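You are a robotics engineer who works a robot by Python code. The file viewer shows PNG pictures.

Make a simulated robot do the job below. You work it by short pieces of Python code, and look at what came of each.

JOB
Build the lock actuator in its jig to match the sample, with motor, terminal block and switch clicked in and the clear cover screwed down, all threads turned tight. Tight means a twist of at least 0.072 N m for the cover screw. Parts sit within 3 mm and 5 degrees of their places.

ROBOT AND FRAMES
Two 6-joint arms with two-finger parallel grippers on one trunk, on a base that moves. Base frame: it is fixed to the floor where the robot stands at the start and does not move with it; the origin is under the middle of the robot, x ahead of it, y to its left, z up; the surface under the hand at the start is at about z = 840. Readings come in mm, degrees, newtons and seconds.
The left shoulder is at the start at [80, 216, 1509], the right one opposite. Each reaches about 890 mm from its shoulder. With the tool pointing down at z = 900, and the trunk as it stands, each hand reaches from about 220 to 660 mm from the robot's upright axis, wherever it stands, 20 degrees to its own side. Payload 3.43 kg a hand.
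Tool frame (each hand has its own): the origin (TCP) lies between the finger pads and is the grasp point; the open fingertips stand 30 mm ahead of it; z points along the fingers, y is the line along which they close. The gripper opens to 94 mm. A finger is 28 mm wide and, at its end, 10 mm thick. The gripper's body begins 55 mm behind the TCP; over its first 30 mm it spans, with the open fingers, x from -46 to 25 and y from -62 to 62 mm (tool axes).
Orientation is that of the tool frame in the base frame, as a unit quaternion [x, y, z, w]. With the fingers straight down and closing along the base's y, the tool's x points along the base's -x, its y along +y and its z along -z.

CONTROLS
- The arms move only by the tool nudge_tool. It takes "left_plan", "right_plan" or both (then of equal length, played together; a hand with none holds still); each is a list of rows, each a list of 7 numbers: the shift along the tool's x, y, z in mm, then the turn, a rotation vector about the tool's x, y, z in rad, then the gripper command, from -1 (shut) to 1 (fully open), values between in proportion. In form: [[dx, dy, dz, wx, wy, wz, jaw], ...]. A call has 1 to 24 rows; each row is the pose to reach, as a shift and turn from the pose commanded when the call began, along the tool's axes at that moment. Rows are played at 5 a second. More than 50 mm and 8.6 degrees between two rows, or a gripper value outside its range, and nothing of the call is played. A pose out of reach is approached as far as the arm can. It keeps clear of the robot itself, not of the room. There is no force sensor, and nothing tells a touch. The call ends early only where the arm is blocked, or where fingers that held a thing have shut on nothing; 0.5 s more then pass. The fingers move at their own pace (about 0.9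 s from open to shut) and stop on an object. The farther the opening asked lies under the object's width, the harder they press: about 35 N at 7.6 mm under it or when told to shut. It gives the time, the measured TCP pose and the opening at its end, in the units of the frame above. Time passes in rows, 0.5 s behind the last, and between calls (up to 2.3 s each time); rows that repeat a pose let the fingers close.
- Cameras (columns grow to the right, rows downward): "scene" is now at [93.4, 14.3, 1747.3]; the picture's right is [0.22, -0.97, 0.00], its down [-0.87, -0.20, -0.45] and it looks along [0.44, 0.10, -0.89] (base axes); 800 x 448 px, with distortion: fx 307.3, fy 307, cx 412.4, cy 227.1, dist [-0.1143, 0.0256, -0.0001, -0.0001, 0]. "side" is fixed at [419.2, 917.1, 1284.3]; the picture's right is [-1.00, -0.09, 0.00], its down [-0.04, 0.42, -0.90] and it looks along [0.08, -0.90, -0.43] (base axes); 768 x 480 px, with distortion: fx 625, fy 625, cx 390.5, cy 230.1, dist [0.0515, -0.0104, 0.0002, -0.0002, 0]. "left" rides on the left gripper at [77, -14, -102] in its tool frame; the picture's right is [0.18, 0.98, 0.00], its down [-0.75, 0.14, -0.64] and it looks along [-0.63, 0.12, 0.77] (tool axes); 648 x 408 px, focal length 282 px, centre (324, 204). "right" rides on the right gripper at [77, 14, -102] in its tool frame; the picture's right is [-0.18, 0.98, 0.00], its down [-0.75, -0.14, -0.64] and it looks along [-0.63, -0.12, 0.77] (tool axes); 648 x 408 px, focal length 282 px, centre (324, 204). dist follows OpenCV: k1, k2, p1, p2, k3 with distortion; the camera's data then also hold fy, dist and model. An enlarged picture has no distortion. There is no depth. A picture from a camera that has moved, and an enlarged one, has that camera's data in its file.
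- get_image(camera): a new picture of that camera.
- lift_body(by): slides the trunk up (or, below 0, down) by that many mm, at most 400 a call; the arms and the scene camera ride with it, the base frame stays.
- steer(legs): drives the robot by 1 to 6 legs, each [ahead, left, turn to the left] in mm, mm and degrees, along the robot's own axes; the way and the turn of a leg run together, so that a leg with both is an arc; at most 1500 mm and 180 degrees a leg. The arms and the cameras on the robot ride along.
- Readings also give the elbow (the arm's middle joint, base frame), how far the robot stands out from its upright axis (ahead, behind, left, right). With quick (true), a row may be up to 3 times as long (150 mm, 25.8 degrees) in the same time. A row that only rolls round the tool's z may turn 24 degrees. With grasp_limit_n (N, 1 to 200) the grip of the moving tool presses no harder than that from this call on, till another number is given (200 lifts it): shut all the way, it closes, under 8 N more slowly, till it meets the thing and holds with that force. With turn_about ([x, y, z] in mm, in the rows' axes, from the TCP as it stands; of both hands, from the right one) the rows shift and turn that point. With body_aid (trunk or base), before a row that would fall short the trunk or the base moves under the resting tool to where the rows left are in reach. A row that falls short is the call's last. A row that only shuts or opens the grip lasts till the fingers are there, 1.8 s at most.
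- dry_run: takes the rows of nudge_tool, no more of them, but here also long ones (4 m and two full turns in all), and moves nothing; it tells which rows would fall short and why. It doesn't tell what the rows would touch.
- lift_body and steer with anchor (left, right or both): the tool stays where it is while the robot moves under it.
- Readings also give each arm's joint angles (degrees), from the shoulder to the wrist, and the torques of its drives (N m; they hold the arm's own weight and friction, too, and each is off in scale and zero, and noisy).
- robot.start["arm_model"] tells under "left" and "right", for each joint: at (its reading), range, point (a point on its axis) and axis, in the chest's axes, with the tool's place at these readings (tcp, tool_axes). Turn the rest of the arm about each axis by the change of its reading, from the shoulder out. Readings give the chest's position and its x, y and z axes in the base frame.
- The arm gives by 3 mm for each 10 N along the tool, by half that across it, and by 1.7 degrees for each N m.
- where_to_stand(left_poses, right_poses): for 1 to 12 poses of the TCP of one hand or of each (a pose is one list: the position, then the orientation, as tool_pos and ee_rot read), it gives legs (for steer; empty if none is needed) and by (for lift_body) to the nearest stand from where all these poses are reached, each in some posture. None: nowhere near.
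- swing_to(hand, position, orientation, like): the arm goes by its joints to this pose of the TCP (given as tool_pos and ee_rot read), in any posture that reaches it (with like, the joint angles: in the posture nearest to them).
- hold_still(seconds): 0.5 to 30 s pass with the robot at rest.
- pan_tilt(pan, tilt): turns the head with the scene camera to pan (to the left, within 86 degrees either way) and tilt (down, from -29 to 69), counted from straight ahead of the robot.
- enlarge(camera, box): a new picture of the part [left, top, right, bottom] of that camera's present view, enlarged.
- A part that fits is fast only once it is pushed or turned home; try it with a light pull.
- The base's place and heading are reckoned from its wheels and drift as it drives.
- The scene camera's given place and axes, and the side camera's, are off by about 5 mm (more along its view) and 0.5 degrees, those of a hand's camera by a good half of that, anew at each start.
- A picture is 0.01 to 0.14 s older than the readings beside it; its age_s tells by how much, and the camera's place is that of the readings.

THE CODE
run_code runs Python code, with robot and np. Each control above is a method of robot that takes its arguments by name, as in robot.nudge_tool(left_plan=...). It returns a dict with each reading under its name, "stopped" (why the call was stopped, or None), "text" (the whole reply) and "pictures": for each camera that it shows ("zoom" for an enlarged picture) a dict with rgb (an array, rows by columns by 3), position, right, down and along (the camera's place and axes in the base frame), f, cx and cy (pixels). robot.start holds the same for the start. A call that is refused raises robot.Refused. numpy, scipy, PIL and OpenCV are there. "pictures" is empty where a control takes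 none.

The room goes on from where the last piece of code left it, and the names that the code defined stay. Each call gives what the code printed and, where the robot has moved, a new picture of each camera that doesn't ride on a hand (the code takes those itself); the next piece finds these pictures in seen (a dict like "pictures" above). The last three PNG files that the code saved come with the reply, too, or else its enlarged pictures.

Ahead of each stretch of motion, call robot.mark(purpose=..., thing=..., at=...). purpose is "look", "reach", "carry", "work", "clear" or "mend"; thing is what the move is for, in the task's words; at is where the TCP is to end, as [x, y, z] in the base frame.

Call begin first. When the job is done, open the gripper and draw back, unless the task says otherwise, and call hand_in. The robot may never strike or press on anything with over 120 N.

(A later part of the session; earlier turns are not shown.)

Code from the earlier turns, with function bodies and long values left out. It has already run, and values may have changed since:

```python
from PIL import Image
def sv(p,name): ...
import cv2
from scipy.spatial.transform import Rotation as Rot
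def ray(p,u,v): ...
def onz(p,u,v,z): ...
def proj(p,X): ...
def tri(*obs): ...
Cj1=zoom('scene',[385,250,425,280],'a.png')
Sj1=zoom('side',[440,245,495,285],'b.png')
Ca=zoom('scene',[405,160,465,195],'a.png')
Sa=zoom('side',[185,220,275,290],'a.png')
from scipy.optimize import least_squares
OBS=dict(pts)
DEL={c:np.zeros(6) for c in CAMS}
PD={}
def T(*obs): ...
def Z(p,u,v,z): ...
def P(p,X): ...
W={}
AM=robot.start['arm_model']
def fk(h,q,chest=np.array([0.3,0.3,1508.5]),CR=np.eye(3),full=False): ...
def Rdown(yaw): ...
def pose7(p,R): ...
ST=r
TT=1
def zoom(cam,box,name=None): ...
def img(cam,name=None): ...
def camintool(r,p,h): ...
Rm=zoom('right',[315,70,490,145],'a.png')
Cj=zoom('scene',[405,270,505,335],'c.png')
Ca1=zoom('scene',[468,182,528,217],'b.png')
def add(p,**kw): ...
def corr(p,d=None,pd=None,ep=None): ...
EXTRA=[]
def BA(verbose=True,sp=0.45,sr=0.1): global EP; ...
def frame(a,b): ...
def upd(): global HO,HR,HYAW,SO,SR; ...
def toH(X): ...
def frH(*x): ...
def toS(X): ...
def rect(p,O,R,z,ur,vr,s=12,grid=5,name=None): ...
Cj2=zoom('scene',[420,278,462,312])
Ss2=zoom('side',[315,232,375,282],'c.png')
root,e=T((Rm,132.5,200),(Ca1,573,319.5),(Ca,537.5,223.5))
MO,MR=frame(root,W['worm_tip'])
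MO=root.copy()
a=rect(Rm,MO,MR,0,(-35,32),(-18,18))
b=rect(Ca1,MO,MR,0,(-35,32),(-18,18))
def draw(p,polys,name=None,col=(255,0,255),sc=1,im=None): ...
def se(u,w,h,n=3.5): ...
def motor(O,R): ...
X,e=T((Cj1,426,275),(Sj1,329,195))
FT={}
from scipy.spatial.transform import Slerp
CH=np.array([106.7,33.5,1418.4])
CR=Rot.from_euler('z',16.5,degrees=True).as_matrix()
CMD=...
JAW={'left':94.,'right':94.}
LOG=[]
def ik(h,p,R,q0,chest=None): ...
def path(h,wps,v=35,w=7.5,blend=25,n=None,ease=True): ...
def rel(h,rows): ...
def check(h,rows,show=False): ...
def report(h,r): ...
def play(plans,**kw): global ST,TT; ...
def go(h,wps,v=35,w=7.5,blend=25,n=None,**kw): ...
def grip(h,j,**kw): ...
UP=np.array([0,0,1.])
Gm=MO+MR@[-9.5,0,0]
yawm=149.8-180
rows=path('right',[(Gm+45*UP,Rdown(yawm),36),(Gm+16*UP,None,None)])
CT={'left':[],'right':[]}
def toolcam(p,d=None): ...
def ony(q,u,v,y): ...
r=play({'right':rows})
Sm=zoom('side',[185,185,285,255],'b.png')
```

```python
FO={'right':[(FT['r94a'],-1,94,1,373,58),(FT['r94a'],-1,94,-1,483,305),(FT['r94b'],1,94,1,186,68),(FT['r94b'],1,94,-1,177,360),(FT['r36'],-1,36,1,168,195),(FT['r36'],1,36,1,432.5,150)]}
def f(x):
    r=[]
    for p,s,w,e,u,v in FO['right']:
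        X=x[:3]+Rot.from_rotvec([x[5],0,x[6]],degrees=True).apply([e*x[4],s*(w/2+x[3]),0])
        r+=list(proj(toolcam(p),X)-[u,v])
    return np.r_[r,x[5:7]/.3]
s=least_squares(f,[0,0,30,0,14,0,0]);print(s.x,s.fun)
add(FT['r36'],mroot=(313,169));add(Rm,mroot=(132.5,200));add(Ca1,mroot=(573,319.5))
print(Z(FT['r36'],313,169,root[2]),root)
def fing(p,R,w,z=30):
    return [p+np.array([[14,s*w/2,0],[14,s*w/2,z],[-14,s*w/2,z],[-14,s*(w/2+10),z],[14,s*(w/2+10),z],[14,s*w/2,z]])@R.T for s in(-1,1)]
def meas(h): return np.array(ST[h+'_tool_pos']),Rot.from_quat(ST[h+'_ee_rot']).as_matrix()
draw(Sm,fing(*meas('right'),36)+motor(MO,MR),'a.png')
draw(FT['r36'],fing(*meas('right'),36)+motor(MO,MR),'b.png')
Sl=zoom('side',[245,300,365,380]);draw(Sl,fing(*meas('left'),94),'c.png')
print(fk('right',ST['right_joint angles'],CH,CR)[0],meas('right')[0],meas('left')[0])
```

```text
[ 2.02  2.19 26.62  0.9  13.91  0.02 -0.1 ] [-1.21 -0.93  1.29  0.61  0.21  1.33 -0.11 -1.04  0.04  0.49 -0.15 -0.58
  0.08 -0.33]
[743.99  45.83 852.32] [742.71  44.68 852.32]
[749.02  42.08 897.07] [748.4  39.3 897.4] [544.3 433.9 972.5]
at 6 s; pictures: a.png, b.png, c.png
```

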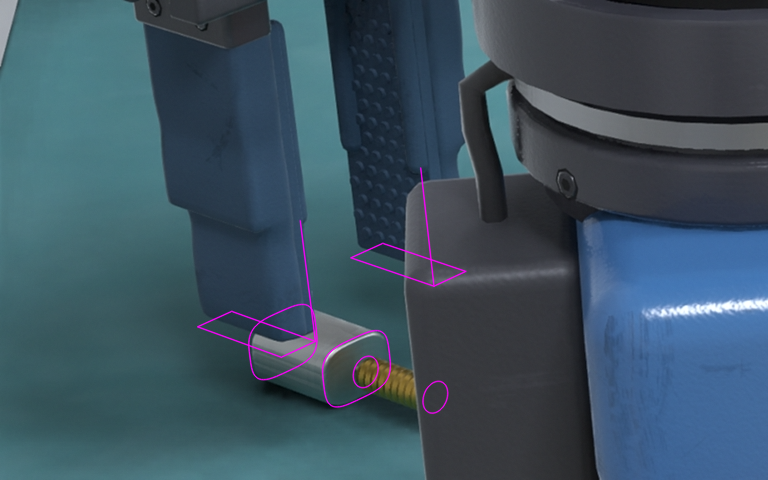

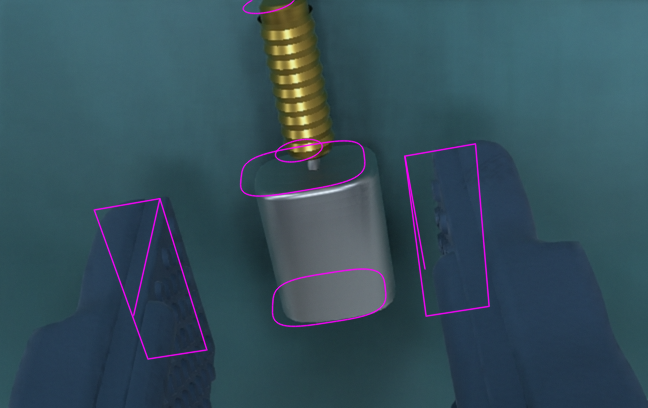

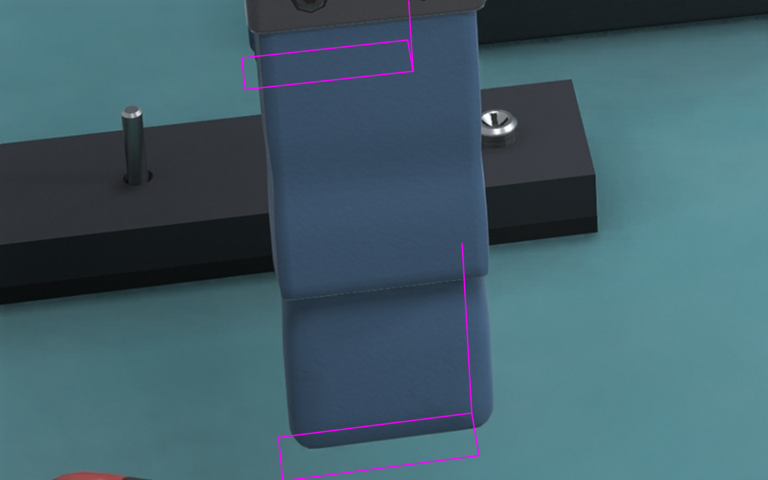

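```python
FO['left']=[(FT['l94a'],-1,94,1,455,72),(FT['l94a'],-1,94,-1,465,380),(FT['l94b'],1,94,1,264,62),(FT['l94b'],1,94,-1,142,329)]
CTM={}
def updct():
    for h in CT: CTM[h]=(np.mean([c[0] for c in CT[h]],0),Rot.from_rotvec(np.mean([c[1] for c in CT[h]],0),degrees=True).as_matrix())
CT['left'].append(camintool(ST,img('left'),'left'));updct()
def toolcam(p,d=None):
    q=dict(p);q['position'],q['R']=CTM[p['cam']];q['t']=-1
    return corr(q,d)
def e_f(Wd,D):
    r=[]
    for h in FO:
        for p,s,w,e,u,v in FO[h]: r+=list(proj(toolcam(p,D[h]),[e*13.95,s*(w/2+.9),30])-[u,v])
    return np.array(r)/1.5
EXTRA[:]=[e_f]
add(Ca,mroot=(537.5,223.5))
BA();upd();print(np.linalg.norm(W['earL']-W['earR']),HO,HYAW,e_f(W,DEL),PD,CT['left'])
MO,MR=frame(W['mroot'],W['worm_tip']);MO=W['mroot'].copy()
draw(Sm,fing(*meas('right'),37.8)+motor(MO,MR),'a.png')
draw(Sl,fing(*meas('left'),95.8),'c.png')
```

```text
cost 33.9 {'scene': array([-1.21,  1.83,  2.52, -0.33, -0.34,  0.2 ]), 'side': array([ 1.4 ,  2.  , -3.5 ,  0.12,  0.27,  0.  ]), 'left': array([ 0.63,  2.39,  8.21, -0.19,  0.1 , -0.07]), 'right': array([-2.65, -1.34,  2.7 ,  0.09,  0.02,  0.15])} EP [-0.7   0.51 -0.33]
boss1 [399.01  86.24 859.03]
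boss2 [399.34  59.27 867.29]
boss3 [407.52  31.38 874.16]
earL [374.24 144.8  860.1 ]
earR [418.83  -7.27 860.05]
bolt_FL [409.74 177.97 850.59]
bolt_NL [326.93 153.86 850.58]
bolt_FR [466.26 -16.22 850.59]
bolt_NR [383.59 -40.39 850.6 ]
red_top [741.46 145.01 857.13]
worm_tip [723.11  56.74 847.53]
yel_top [ 516.82 -183.48  858.41]
sw_btn [503.25   7.05 860.87]
term_top [ 407.44 -155.99  864.5 ]
s_scrL [538.01 192.48 890.46]
s_scrR [582.81  40.36 890.49]
s_w [562.68 133.59 899.3 ]
s_y [563.06 106.47 907.25]
s_r [571.16  78.8  913.47]
h_scrA [555.06 277.33 858.07]
h_scrB [589.69 287.9  858.06]
h_pin1 [624.03 298.23 869.66]
h_pin2 [658.6  308.63 869.64]
h_pin3 [693.1  319.01 869.64]
cov_L [593.17 -64.98 843.33]
cov_R [ 651.32 -212.42  843.32]
mroot [744.93  43.35 848.96]
158.47186744195062 [396.54  68.77 860.07] 16.34098771951311 [-0.69 -0.81  1.08  0.72 -0.1   0.7  -0.37 -0.42  0.1   0.2  -0.11 -0.51
  0.08 -1.2   0.48  2.98  0.2  -0.24 -0.67 -0.11] {('left', 0): array([ 0.12, -0.1 ,  0.07,  0.03, -0.06, -0.01]), ('right', 0): array([ 0.01,  0.05,  0.12,  0.04, -0.03,  0.04]), ('scene', 0): array([-0.1 ,  0.01,  0.08,  0.01, -0.01, -0.03]), ('left', 1): array([-0.09, -0.17, -0.11, -0.03,  0.05, -0.01]), ('right', 1): array([-0.18, -0.14, -0.01, -0.01,  0.05, -0.06]), ('scene', 1): array([ 0.06,  0.03, -0.12,  0.  ,  0.05,  0.03]), ('right', 2): array([ 0.22,  0.27, -0.  ,  0.03, -0.03,  0.02])} [(array([  76.7 ,  -15.6 , -101.05]), array([-33.1 , -27.53,  75.95])), (array([  77.05,  -14.59, -101.55]), array([-33.32, -27.44,  75.93])), (array([  77.32,  -15.87, -101.75]), array([-33.28, -27.53,  75.87]))]
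at 6 s; pictures: a.png, c.png
```

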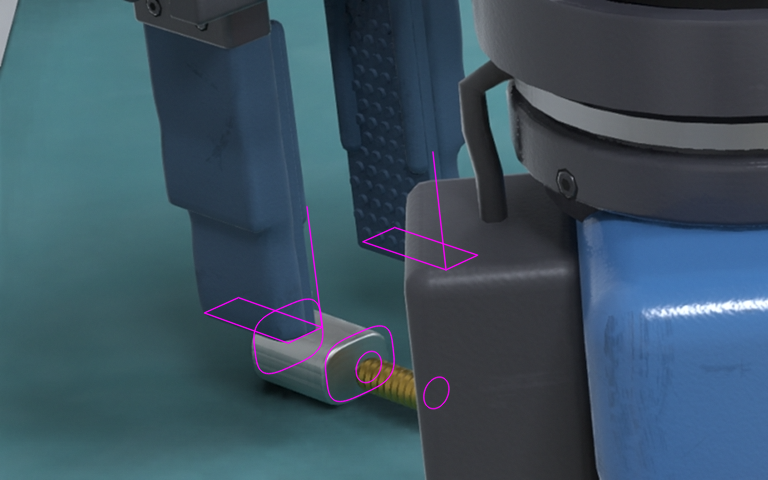

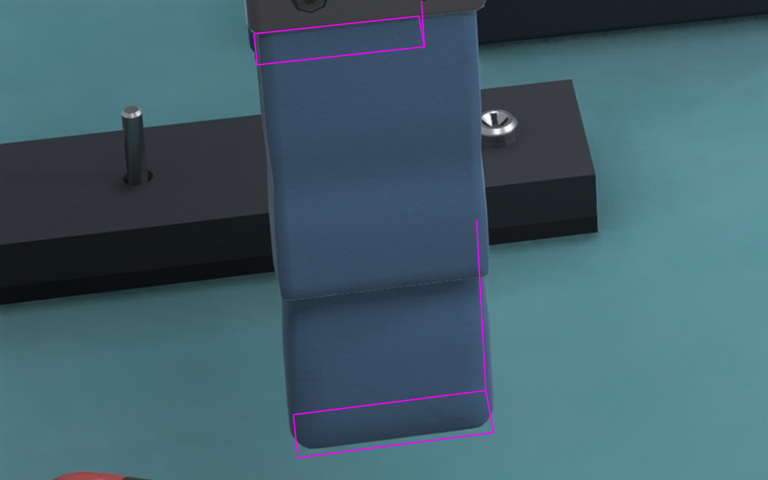

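```python
def est(h,p=None):
    p=img(h) if p is None else p
    corr(p);Rt=p['R']@CTM[h][1].T;pm,Rm_=meas(h)
    Ra_=Rot.from_matrix([Rt,Rm_]).mean().as_matrix()
    return (pm+p['position']-Ra_@CTM[h][0])/2,Ra_
print(est('right')[0]-CMD['right'][0],est('left')[0]-CMD['left'][0])
CMD['right'][0]=CMD['right'][0]+np.array([-1.8,-0.4,0.2])
CMD['right'][1]=Rot.from_rotvec([-.1,.1,0],degrees=True).as_matrix()@CMD['right'][1]
MO=Z(FT['r36'],313,169,847.5);print(MO,Z(Rm,132.5,200,847.5));_,MR=frame(MO,W['worm_tip'])
del OBS['mroot']
yawm=np.degrees(np.arctan2(MR[1,0],MR[0,0]))-180
Gm=MO+MR@[-9.5,0,0];Gm[2]=876.3;print(Gm,yawm)
robot.mark(purpose='reach',thing='motor',at=list(Gm))
go('right',[(Gm+8*UP,Rdown(yawm),32),(Gm,None,30)],v=12,blend=4)
grip('right',0)
FT['rm']=zoom('right',[260,90,400,205],'a.png');CT['right'].append(camintool(ST,FT['rm'],'right'))
Sm=zoom('side',[185,195,285,265],'b.png');print(est('right')[0])
```

```text
[-2.17 -0.41  0.15] [-0.75  0.13  0.17]
[745.47  42.87 847.5 ] [745.65  43.64 847.5 ]
[753.55  37.86 876.3 ] -31.80586085554151
right t 7.3 TT 3 cmd [753.55  37.86 876.3 ] err [ 1.75 -0.76 -1.  ] rot [ 0.16 -0.28  0.01] w 30.3 q [-3.8, 33.0, 0.0, 54.0, 0.1, -86.7, 52.0] tau [-0.23, 17.39, 0.59, 7.02, 0.05, 0.0, 0.2] trunk 90.0 
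right t 8.5 TT 4 cmd [753.55  37.86 876.3 ] err [ 1.65 -0.26 -1.2 ] rot [ 0.16 -0.28  0.01] w 18.7 q [-3.9, 33.0, 0.0, 53.9, 0.1, -86.6, 52.0] tau [-0.3, 17.75, 0.98, 6.58, 0.14, -0.04, 0.18] trunk 90.0 
[754.49  37.22 875.32]
at 9 s; pictures: scene, side, a.png, b.png
```

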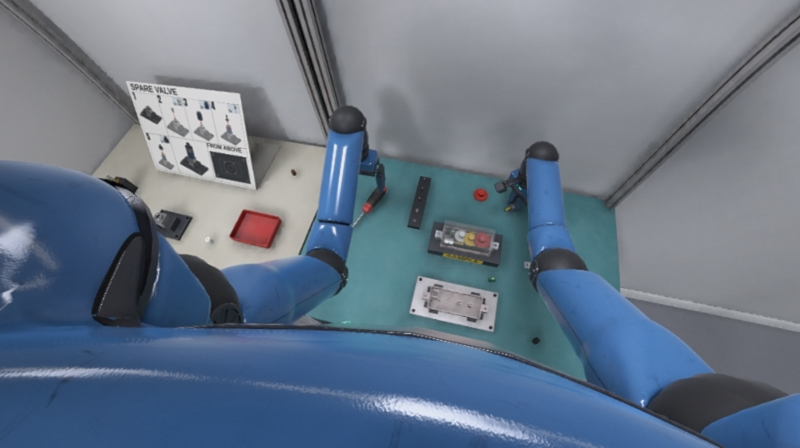

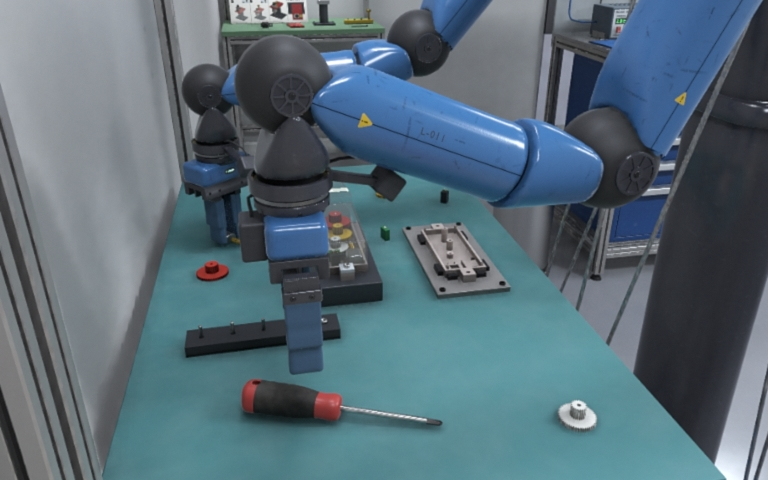

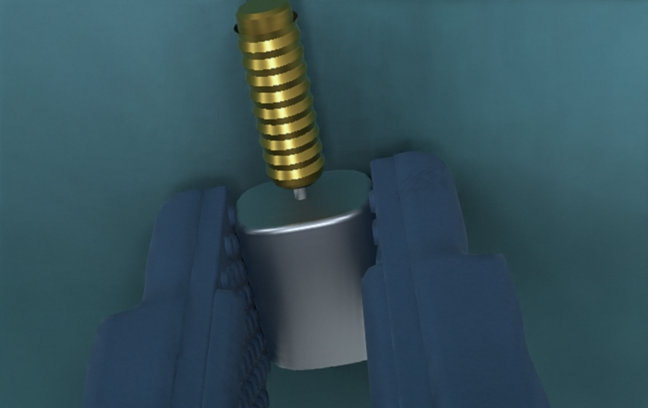

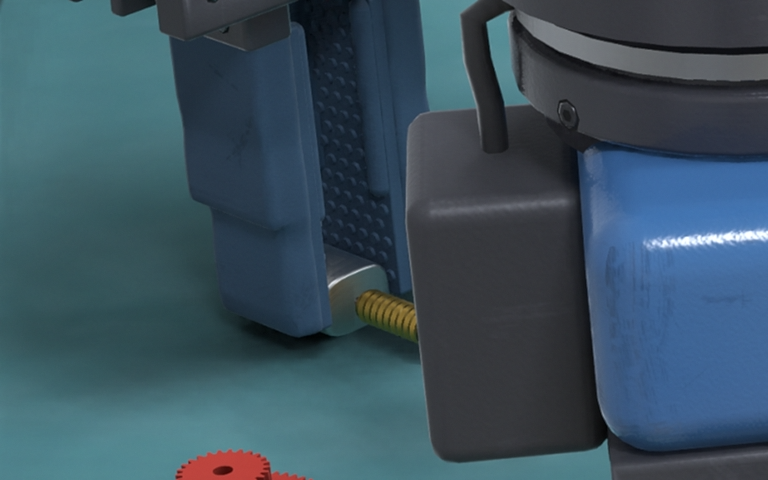

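```python
updct()
CMD['right'][0]=CMD['right'][0]+np.array([0.6,0,-0.3])
def onzt(p,u,v,z): return onz(toolcam(p),u,v,z)
mroot_t=onzt(FT['rm'],300.5,198,27.8);print(mroot_t,onzt(FT['rm'],265,22,27.8))
Rj=Rdown(HYAW+90)
Tm=frH(-34.85,-15,2)-Rj@mroot_t;print(Tm)
robot.mark(purpose='carry',thing='motor',at=list(Tm))
c=CMD['right'][0]
go('right',[(c+[0,0,40],None,None),([610,-15,950],Rdown(25),None),([470,35,945],Rdown(75),None),(Tm+40*UP,Rj,None),(Tm+14*UP,None,None)],v=40,w=15)
A=zoom('right',[220,40,440,230],'a.png');CT['right'].append(camintool(ST,A,'right'));updct()
B=zoom('side',[420,220,510,290],'b.png');print(est('right')[0]-CMD['right'][0]);F=img('right','c.png')
```

```text
[11.3  -0.55 27.8 ] [36.17 -0.34 27.8 ]
[368.63 108.68 889.87]
Traceback (most recent call last):
  File "code24", line 9, in <module>
    go('right',[(c+[0,0,40],None,None),([610,-15,950],Rdown(25),None),([470,35,945],Rdown(75),None),(Tm+40*UP,Rj,None),(Tm+14*UP,None,None)],v=40,w=15)
    ~~^^^^^^^^^^^^^^^^^^^^^^^^^^^^^^^^^^^^^^^^^^^^^^^^^^^^^^^^^^^^^^^^^^^^^^^^^^^^^^^^^^^^^^^^^^^^^^^^^^^^^^^^^^^^^^^^^^^^^^^^^^^^^^^^^^^^^^^^^^^^^^^^^
  File "code19", line 70, in go
    return play({h:rows},**kw)
  File "code19", line 61, in play
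    r=robot.nudge_tool(**{h+'_plan':rel(h,rows[i:i+sz]) for h,rows in plans.items()},**kw)
Refused: row 3 steps farther than a row can; nothing moved
at 9 s; pictures: scene, side
```

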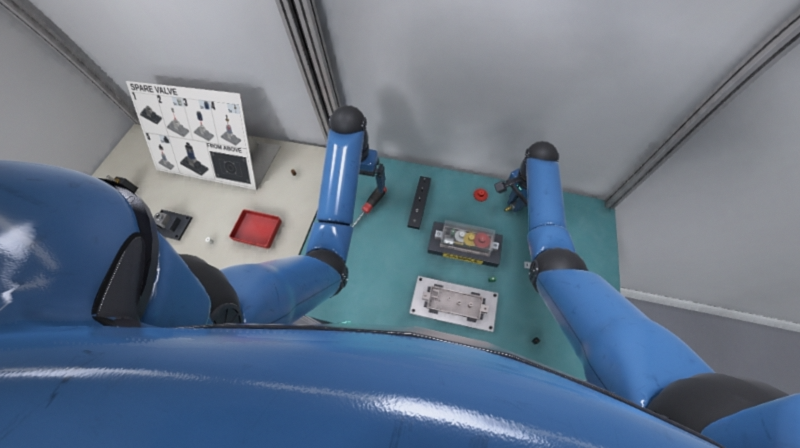

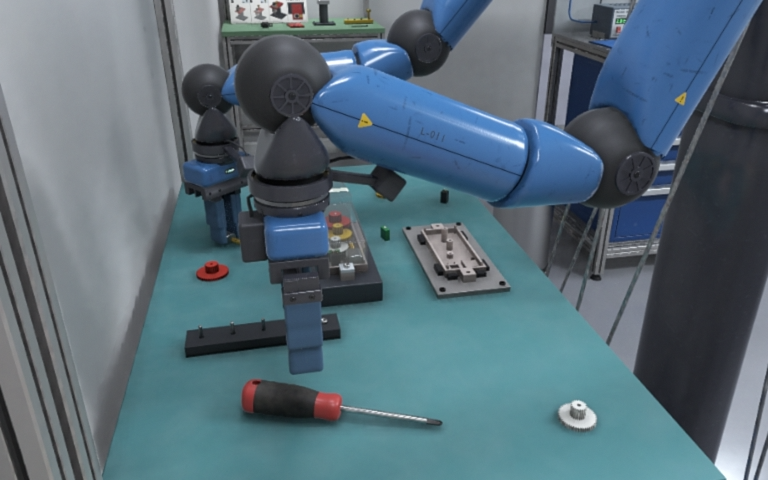

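```python
go('right',[(c+[0,0,40],None,None),([610,-15,950],Rdown(25),None),([470,35,945],Rdown(70),None),(Tm+40*UP,Rj,None),(Tm+14*UP,None,None)],v=40,w=8.2)
A=zoom('right',[220,40,440,230],'a.png');CT['right'].append(camintool(ST,A,'right'));updct()
B=zoom('side',[420,220,510,290],'b.png');print(est('right')[0]-CMD['right'][0]);F=img('right','c.png')
```

```text
right t 12.9 TT 5 cmd [368.63 108.68 903.87] err [ 0.77 -0.98 -2.37] rot [0.21 0.28 0.08] w 18.7 q [-47.7, -10.1, 0.0, 116.1, 0.2, -105.9, -42.1] tau [-0.04, 5.58, 0.44, 5.99, 0.06, 0.11, 0.26] trunk 90.0 
[ 0.32 -0.16 -1.82]
at 13 s; pictures: scene, side, a.png, b.png, c.png
```

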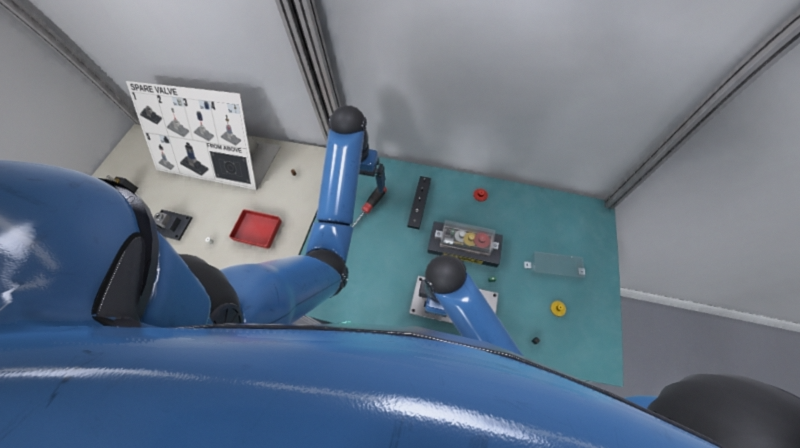

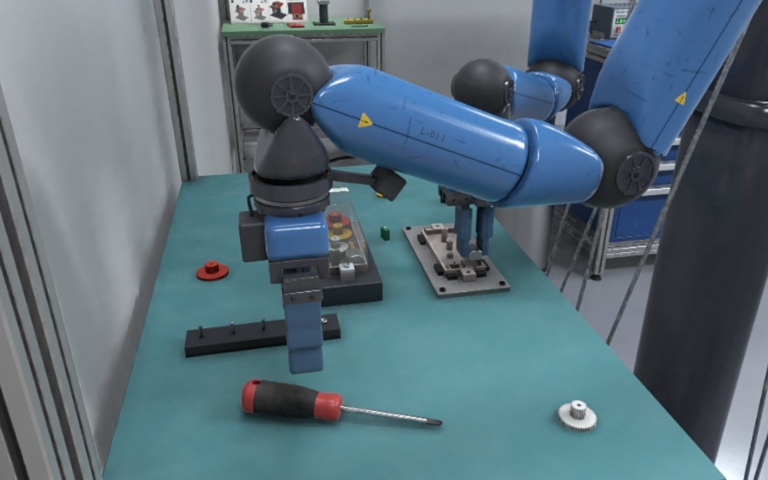

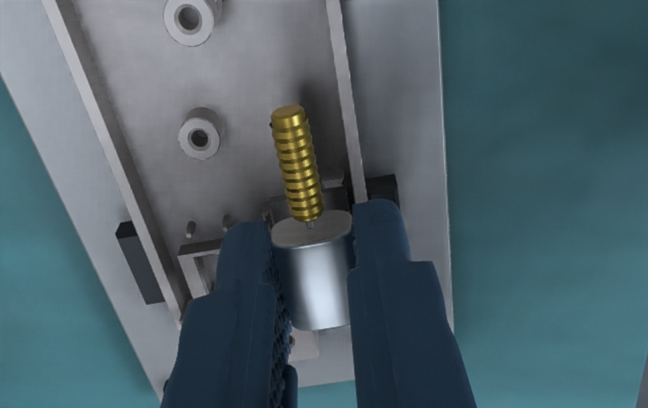

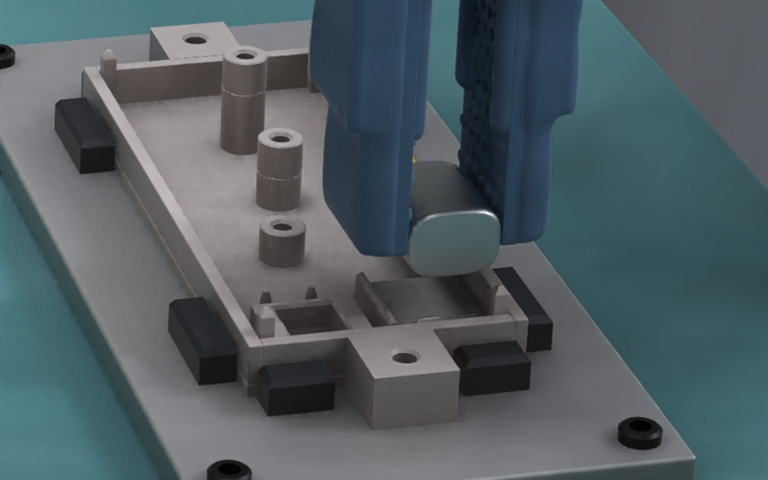

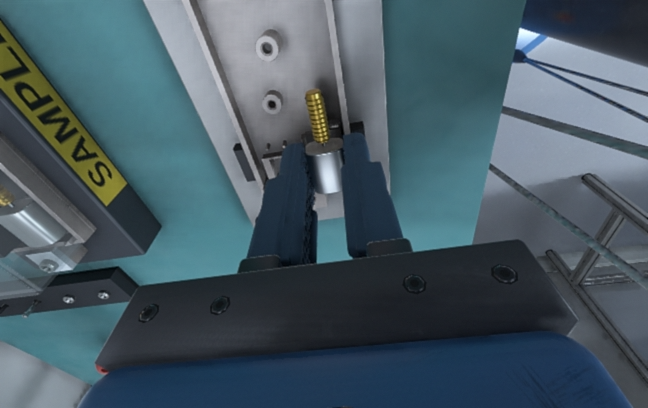

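```python
A1=zoom('right',[250,85,370,160],'a.png')
A2=zoom('right',[0,250,130,330],'c.png')
B1=zoom('side',[445,232,500,280])
pt,Rt=est('right',A)
MRn=Rt@np.diag([1,-1,-1.]);MOn=pt+Rt@mroot_t
print(toH(MOn))
draw(B1,motor(MOn,MRn),'b.png')
```

```text
[-34.75 -14.77  14.12]
at 13 s; pictures: a.png, c.png, b.png
```

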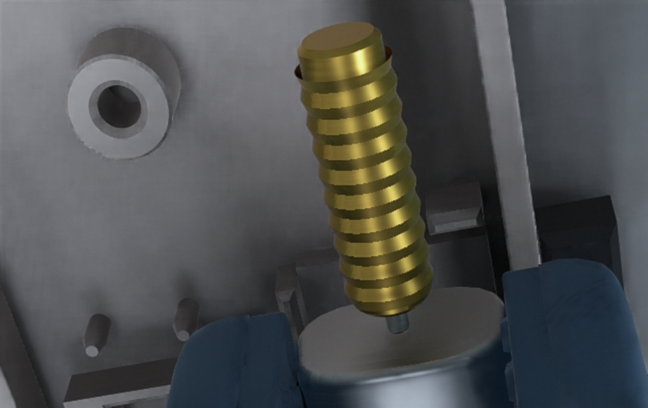

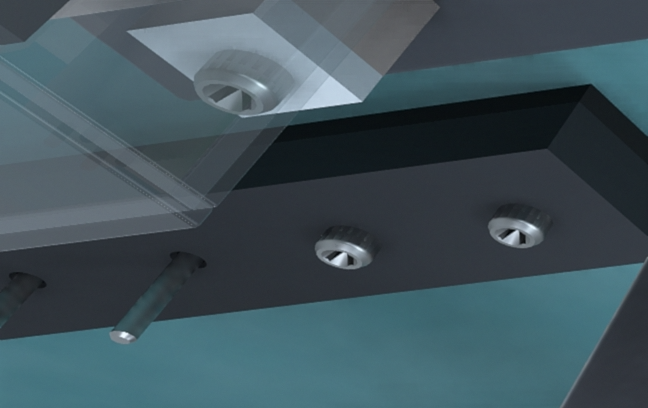

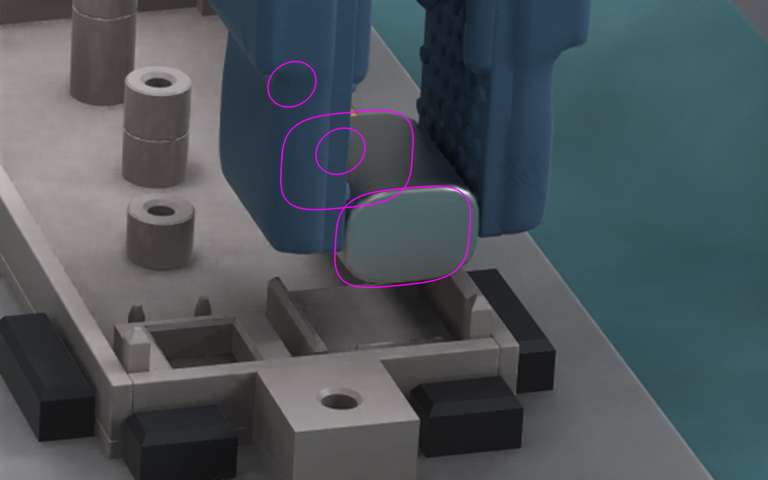

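```python
add(A1,boss1=(118,107),pegF=(92,351));add(A,boss2=(188,17.5))
add(A2,h_scrA=(515,233),h_scrB=(342,253),h_pin1=(122,338))
add(B1,boss1=(160.5,208),boss2=(158,79.5),earL=(340,397.5),pegF=(136.5,305))
add(Cj,pegF=(299.5,150));add(Cj1,pegF=(402,177))
BA(False);upd();print(np.linalg.norm(W['earL']-W['earR']),HO,HYAW,PD[('right',TT)])
for k in ('boss1','boss2','boss3','pegF'): print(k,toH(W[k]))
def vis(p):
    """tool pose from the (BA-corrected) hand camera pose"""
    q=corr(p);t=toolcam(p)
    Rq=np.stack([q['right'],q['down'],q['along']],1);Rc=np.stack([t['right'],t['down'],t['along']],1)
    R=Rq@Rc.T;return q['position']-R@t['position'],R
pt,Rt=vis(A);print('vis-cmd',pt-CMD['right'][0],Rot.from_matrix(Rt@CMD['right'][1].T).as_rotvec(degrees=True))
# motor: root on hand ray, rear centre on side ray
for z in (13,14,15):
    a=Z(A1,399,329,HO[2]+z);b=Z(A1,338,39,HO[2]+z);c_=Z(B1,411,236,HO[2]+z);print(z,toH(a),toH(b),toH(c_))
for k,o in dict(ribR=[(A1,284,295),(Sj1,314,177)],endR1=[(A1,432,216),(Sj1,430,143)],endR2=[(A1,478,209),(Sj1,464,141)],padNR=[(A1,486,227),(Sj1,477,181)],pkFR=[(A1,64,403),(Sj1,121,234)]).items():
    X,e=T(*o);print(k,toH(X),e)
print([toH(Z(A1,u,v,HO[2])) for u,v in[(472,5),(508,250),(503,5),(538,250)]])
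rect(Cj2,HO,HR,-2.5,(-70,-25),(-32,28),s=14,name='a.png')
```

```text
cost 45.2 {'scene': array([-0.89,  1.97,  3.28, -0.3 , -0.37,  0.18]), 'side': array([ 1.64,  1.96, -2.74,  0.12,  0.25,  0.06]), 'left': array([ 0.67,  2.25,  8.16, -0.25,  0.09, -0.07]), 'right': array([-2.56, -2.05,  2.82,  0.02,  0.07,  0.22])} EP [-0.47  0.21 -0.27]
158.22519904611286 [396.96  69.07 860.48] 16.37486504169548 [ 0.01 -0.03 -0.23 -0.03  0.04 -0.09]
boss1 [-15.99   7.18  -1.12]
boss2 [10.13  0.04  6.96]
boss3 [38.9   0.01 13.9 ]
pegF [-41.09  18.21  -3.05]
vis-cmd [ 0.11  0.68 -1.47] [ 0.28  0.11 -0.  ]
13 [-36.13 -15.7   13.  ] [ -9.18 -15.73  13.  ] [-57.85 -16.78  13.  ]
14 [-35.59 -15.79  14.  ] [ -8.86 -15.83  14.  ] [-59.68 -16.1   14.  ]
15 [-35.06 -15.89  15.  ] [ -8.53 -15.93  15.  ] [-61.51 -15.42  15.  ]
ribR [-38.31  -3.51  -2.27] [0.17, 0.17]
endR1 [-32.73 -20.02  -2.21] [0.28, 0.28]
endR2 [-32.88 -24.48  -2.33] [0.16, 0.16]
padNR [-36.65 -24.98  -5.99] [0.26, 0.26]
pkFR [-46.58  23.14  -2.9 ] [0.04, 0.04]
[array([-12.73, -26.81,   0.  ]), array([-36.56, -26.65,   0.  ]), array([-13.24, -29.52,   0.  ]), array([-37.12, -29.56,   0.  ])]
at 13 s; pictures: a.png
```

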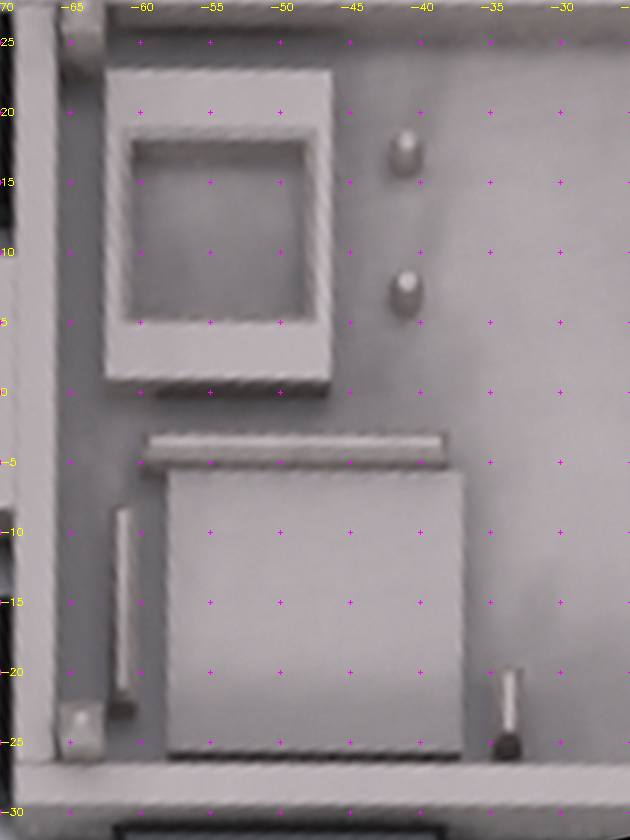

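```python
def step(h,du=0,dv=0,dz=0,R=None,j=None,v=6,**kw):
    return go(h,[(CMD[h][0]+HR@[du,dv,dz],R,j)],v=v,blend=0,**kw)
step('right',.55,.8,-7.5)
A1=zoom('right',[250,85,370,160]);B1=zoom('side',[445,232,500,280])
pt,Rt=est('right',A1);print(pt-CMD['right'][0])
draw(A1,[W['boss1'],W['pegF']],'a.png');draw(B1,motor(frH(-34.8,-15,6.9),HR)[1:2],'b.png')
```

```text
right t 14.0 TT 6 cmd [369.55 108.38 896.37] err [-0.35 -0.28  0.33] rot [ 0.16  0.02 -0.08] w 18.7 q [-47.5, -10.2, 0.0, 115.1, 0.2, -104.7, -42.2] tau [-0.13, 5.71, 0.98, 5.61, 0.05, 0.1, 0.15] trunk 90.0 
[ 0.21  0.77 -0.19]
at 14 s; pictures: scene, side, a.png, b.png
```

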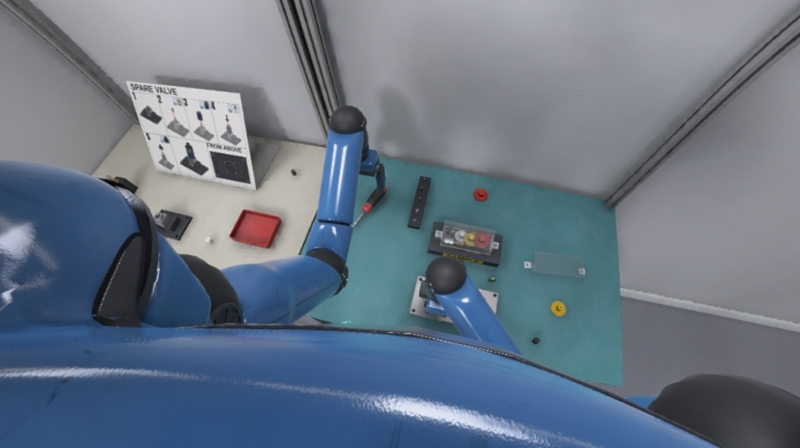

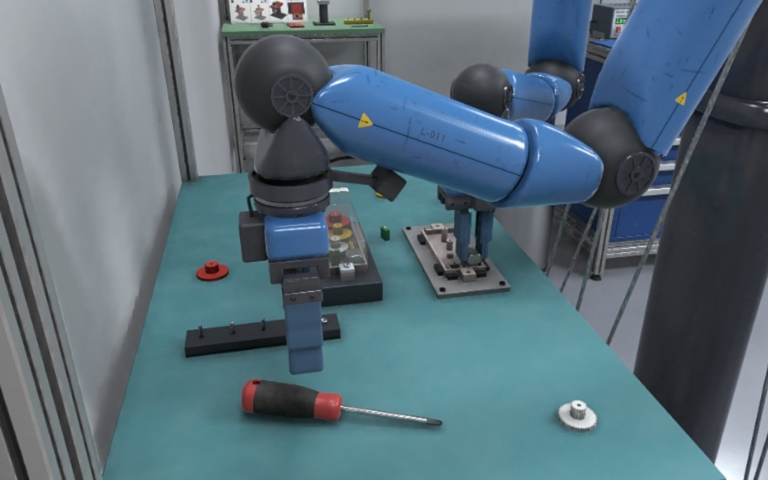

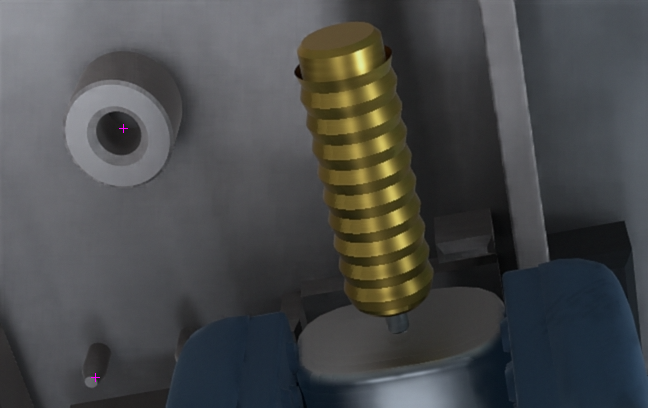

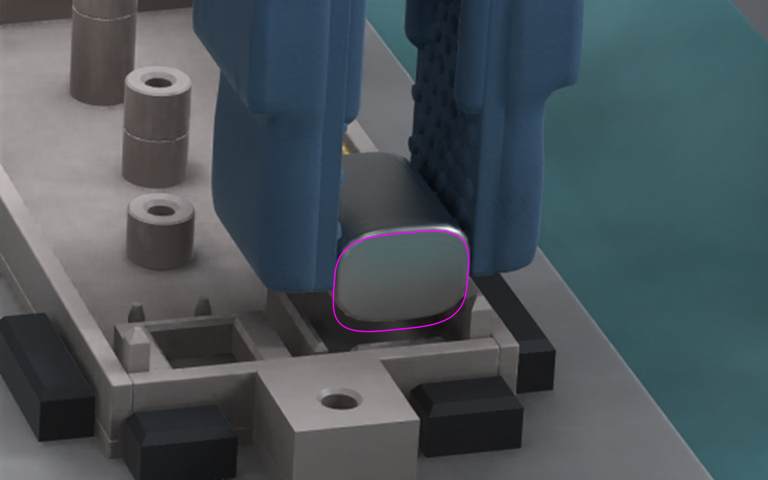

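```python
step('right',0,0,-6.5,v=4)
A1=zoom('right',[250,85,370,160]);B1=zoom('side',[445,232,500,280])
pt,Rt=est('right',A1);print(pt-CMD['right'][0],toH(pt))
def motor(O,R): return [O+se(u,20,15)@R.T for u in (0,-25)]+[O+se(u,7.5,7.5,2)@R.T for u in (3,26)]
draw(A1,[W['boss1'],W['pegF']],'a.png');draw(B1,motor(frH(-34.8,-15,1.5),HR)[1:2],'b.png')
SO2=SO-[0,0,6.9];draw(Ss2,motor(SO2+SR@[-34.8,-15,1.5],SR)[1:2]+[SO2+np.array([[-69,-29.7,0],[-69,29.7,0]])@SR.T,SO2+np.array([[-87,-9,0],[-87,9,0]])@SR.T],'c.png');
```

```text
right t 15.1 TT 7 cmd [369.55 108.38 889.87] err [ 0.35 -1.08  0.33] rot [ 0.    0.   -0.08] w 18.7 q [-47.6, -10.3, 0.0, 114.1, 0.1, -103.8, -42.2] tau [-1.46, 6.0, 1.02, 5.56, 0.16, 0.07, 0.29] trunk 90.0 
[ 0.6   0.32 -0.26] [-45.57 -14.55  29.13]
at 15 s; pictures: scene, side, a.png, b.png, c.png
```

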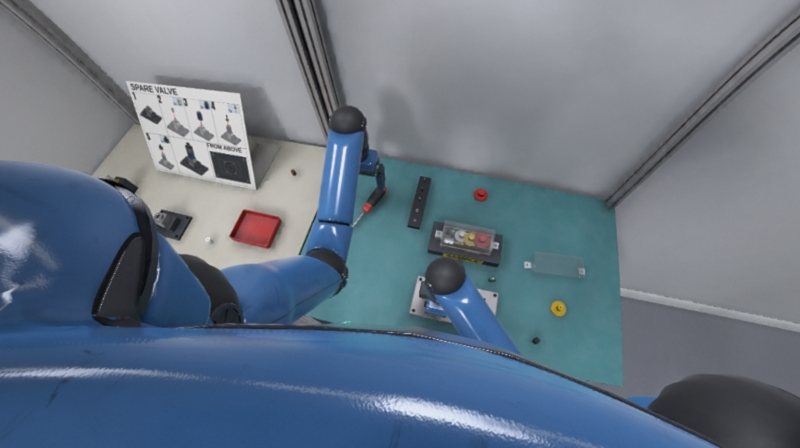

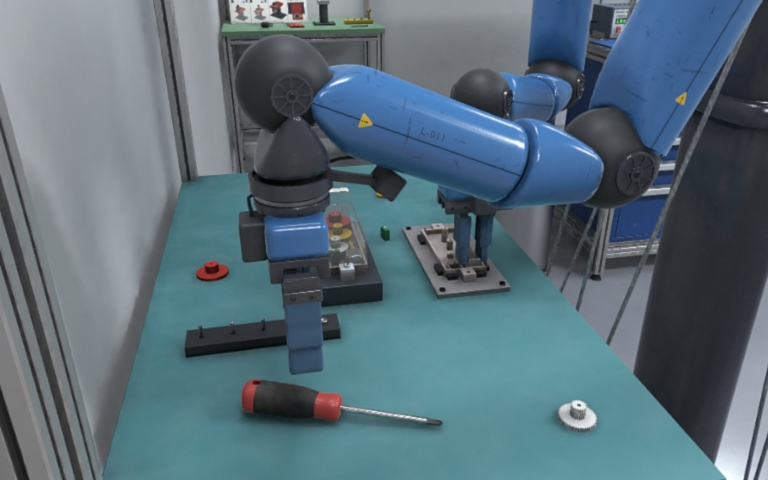

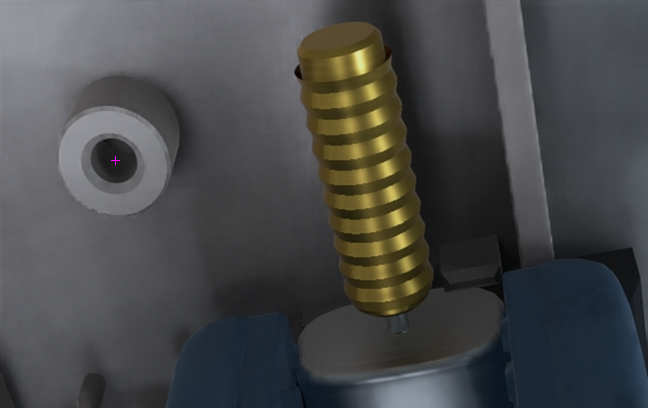

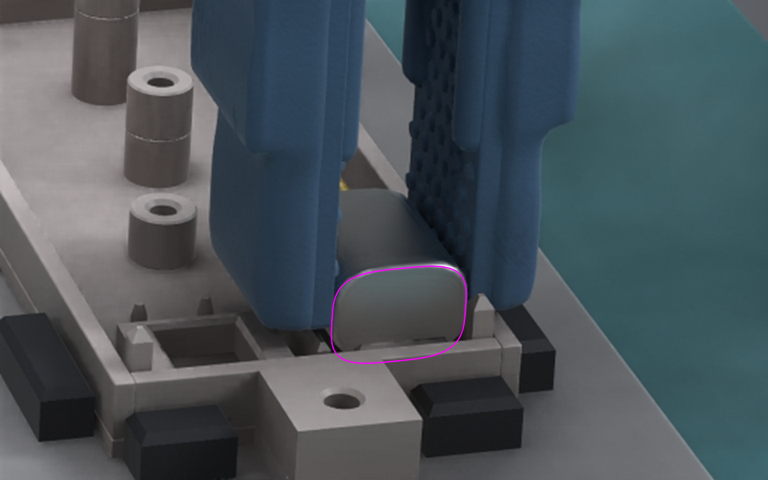

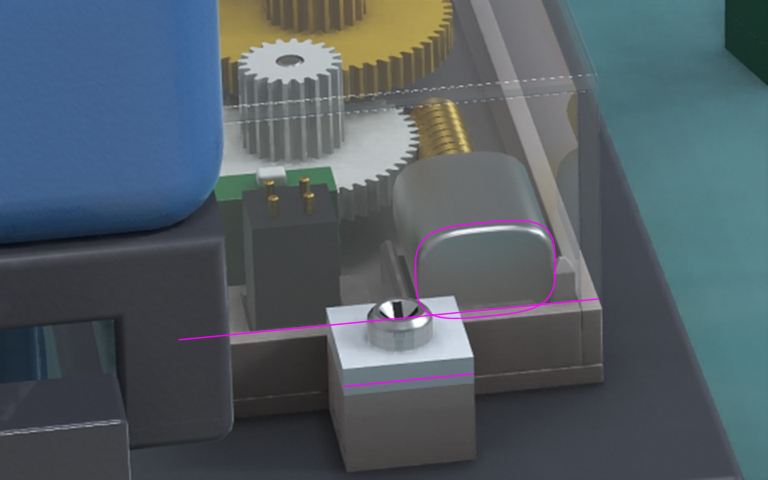

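```python
robot.mark(purpose='work',thing='motor',at=list(CMD['right'][0]-0.5*UP))
step('right',0,0.2,-6,v=4)
A2=zoom('right',[250,85,370,160]);B2=zoom('side',[445,232,500,280])
pt,Rt=est('right',A2);print(pt-CMD['right'][0],toH(pt))
draw(A2,[W['boss1'],W['pegF']],'a.png');draw(B2,motor(frH(-34.8,-15,1.5),HR)[1:2],'b.png');
```

```text
right t 15.9 TT 8 cmd [369.75 108.43 883.87] err [ 0.25 -1.03  6.13] rot [-0.02  0.16 -0.08] w 18.7 q [-47.5, -10.1, 0.0, 113.8, 0.1, -103.8, -42.2] tau [-1.26, 2.87, 1.14, 1.42, 0.27, 0.93, 0.25] trunk 90.0 
[0.39 0.38 5.62] [-45.69 -14.54  29.01]
at 16 s; pictures: scene, side, a.png, b.png
```

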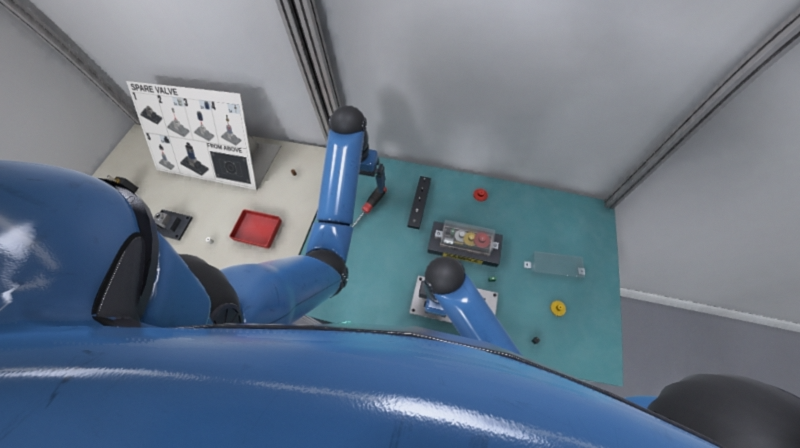

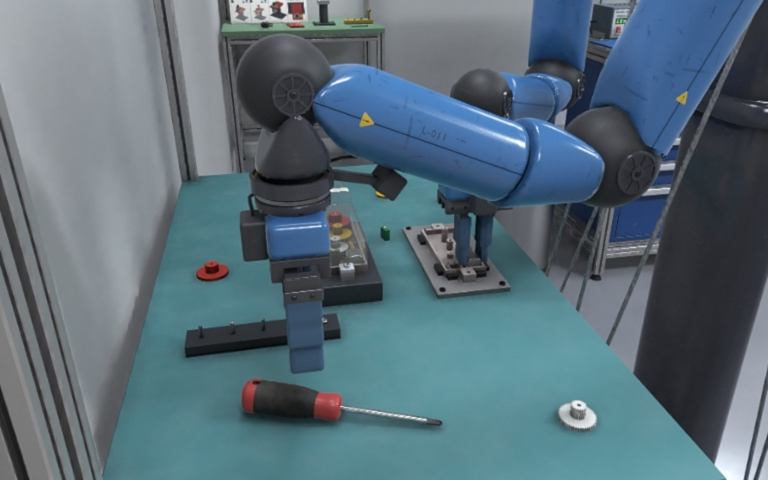

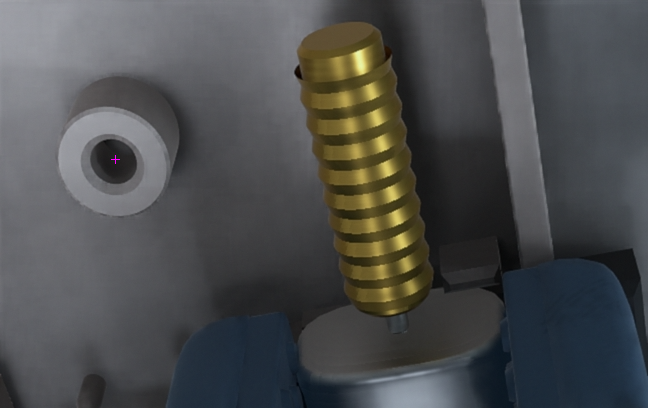

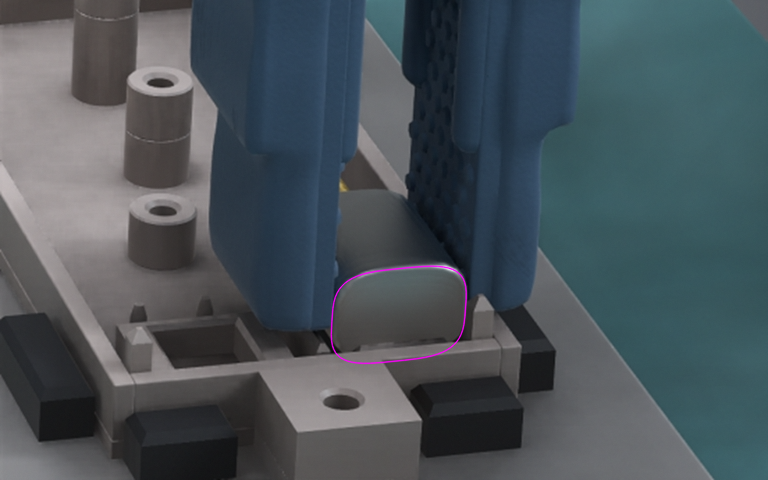

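```python
robot.mark(purpose='work',thing='motor',at=list(CMD['right'][0]+7.5*UP))
step('right',0,0,7.5,v=5)
A3=zoom('right',[250,85,370,160]);B3=zoom('side',[445,232,500,280])
pt,Rt=est('right',A3);print(pt-CMD['right'][0],toH(pt))
draw(A3,[W['boss1'],W['pegF']],'a.png');draw(B3,motor(frH(-34.8,-15,1.5),HR)[1:2],'b.png');
```

```text
right t 16.8 TT 9 cmd [369.75 108.43 891.37] err [ 0.45 -0.93 -0.87] rot [ 0.14  0.18 -0.08] w 18.7 q [-47.5, -10.3, 0.0, 114.2, 0.2, -103.8, -42.2] tau [-0.06, 5.66, 0.66, 6.71, 0.13, 0.12, 0.14] trunk 90.0 
[ 0.6   0.47 -1.42] [-45.72 -14.31  29.47]
at 17 s; pictures: scene, side, a.png, b.png
```

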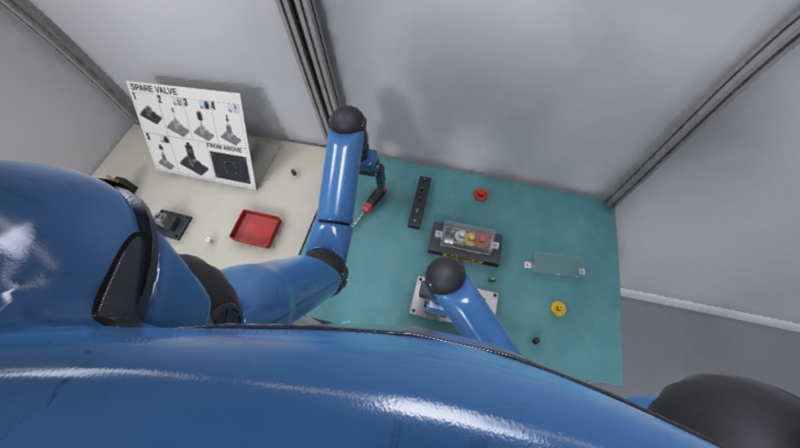

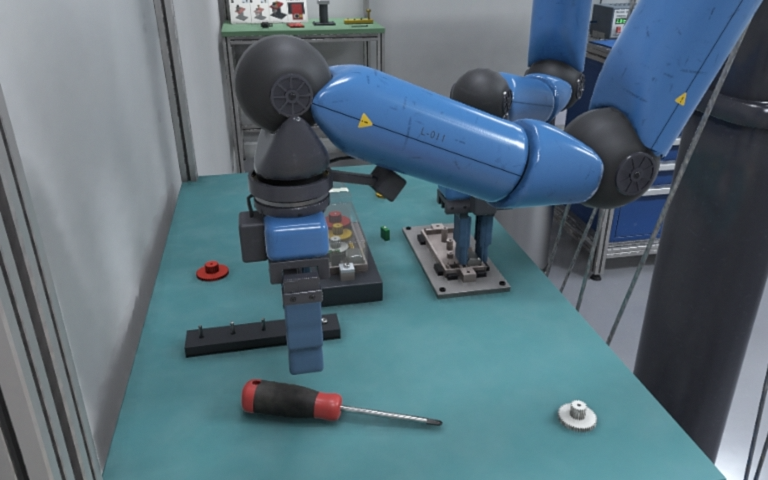

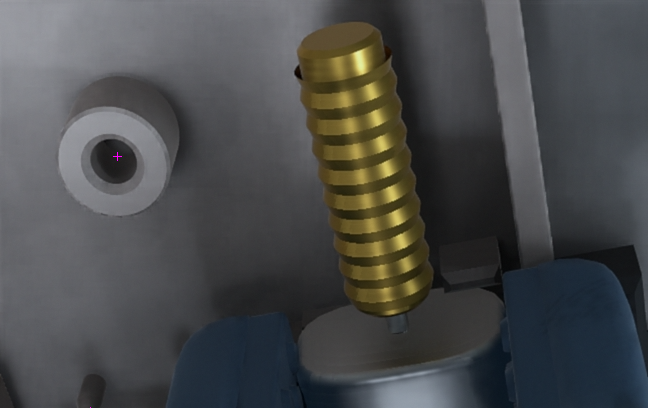

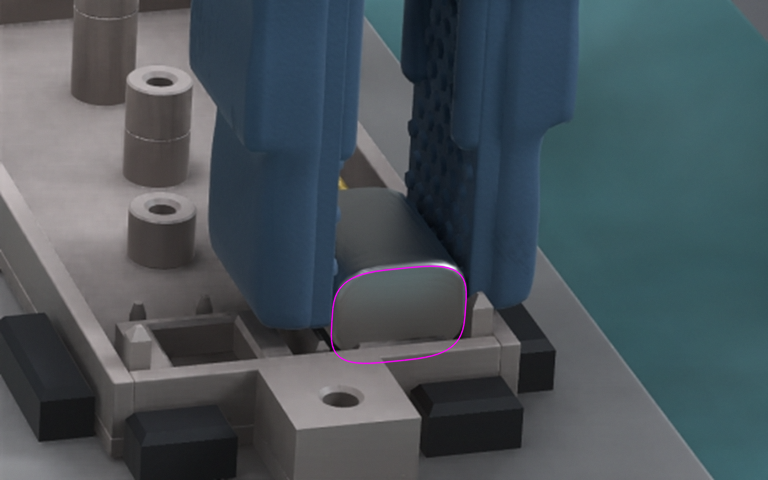

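```python
def shift(p,q,box):
    x0,y0,x1,y1=box
    a=cv2.cvtColor(p['rgb'],cv2.COLOR_RGB2GRAY).astype(np.float32);b=cv2.cvtColor(q['rgb'],cv2.COLOR_RGB2GRAY).astype(np.float32)
    m=60;X0=max(0,x0-m);Y0=max(0,y0-m)
    res=cv2.matchTemplate(b[Y0:y1+m,X0:x1+m],a[y0:y1,x0:x1],cv2.TM_CCOEFF_NORMED);j,i=np.unravel_index(res.argmax(),res.shape)
    def sub(l,c,r): return .5*(l-r)/(l-2*c+r)
    dx=sub(*res[j,i-1:i+2]) if 0<i<res.shape[1]-1 else 0;dy=sub(*res[j-1:j+2,i]) if 0<j<res.shape[0]-1 else 0
    return np.array([X0+i+dx-x0,Y0+j+dy-y0,res.max()])
step('right',0,0,1.3)
A4=zoom('right',[250,85,370,160]);B4=zoom('side',[445,232,500,280],'b.png')
for Ax,Bx in((A3,B3),(A4,B4)):
    print('hand: rib',shift(A2,Ax,(438,232,505,288)),'boss',shift(A2,Ax,(55,100,175,220)),'| side: ear',shift(B2,Bx,(300,375,400,425)),'motor',shift(B2,Bx,(345,250,470,300)),'boss2',shift(B2,Bx,(120,60,195,110)))
```

```text
right t 17.2 TT 10 cmd [369.75 108.43 892.67] err [ 0.15  0.47 -0.37] rot [ 0.3   0.21 -0.08] w 18.7 q [-47.5, -10.3, 0.0, 114.5, 0.3, -104.0, -42.3] tau [-0.16, 6.75, 0.99, 6.27, 0.08, 0.1, 0.16] trunk 90.0 
hand: rib [ 0.04 -0.07  0.99] boss [ 0.11 -0.17  1.  ] | side: ear [-0.85 -2.59  0.99] motor [-0.57 -2.21  0.99] boss2 [-0.73 -1.02  0.99]
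hand: rib [ 0.01 -0.19  0.98] boss [ 0.05 -0.31  1.  ] | side: ear [ -1.3  -14.75   0.99] motor [ -0.93 -13.44   0.99] boss2 [ -1.52 -10.09   0.99]
at 17 s; pictures: scene, side, b.png
```

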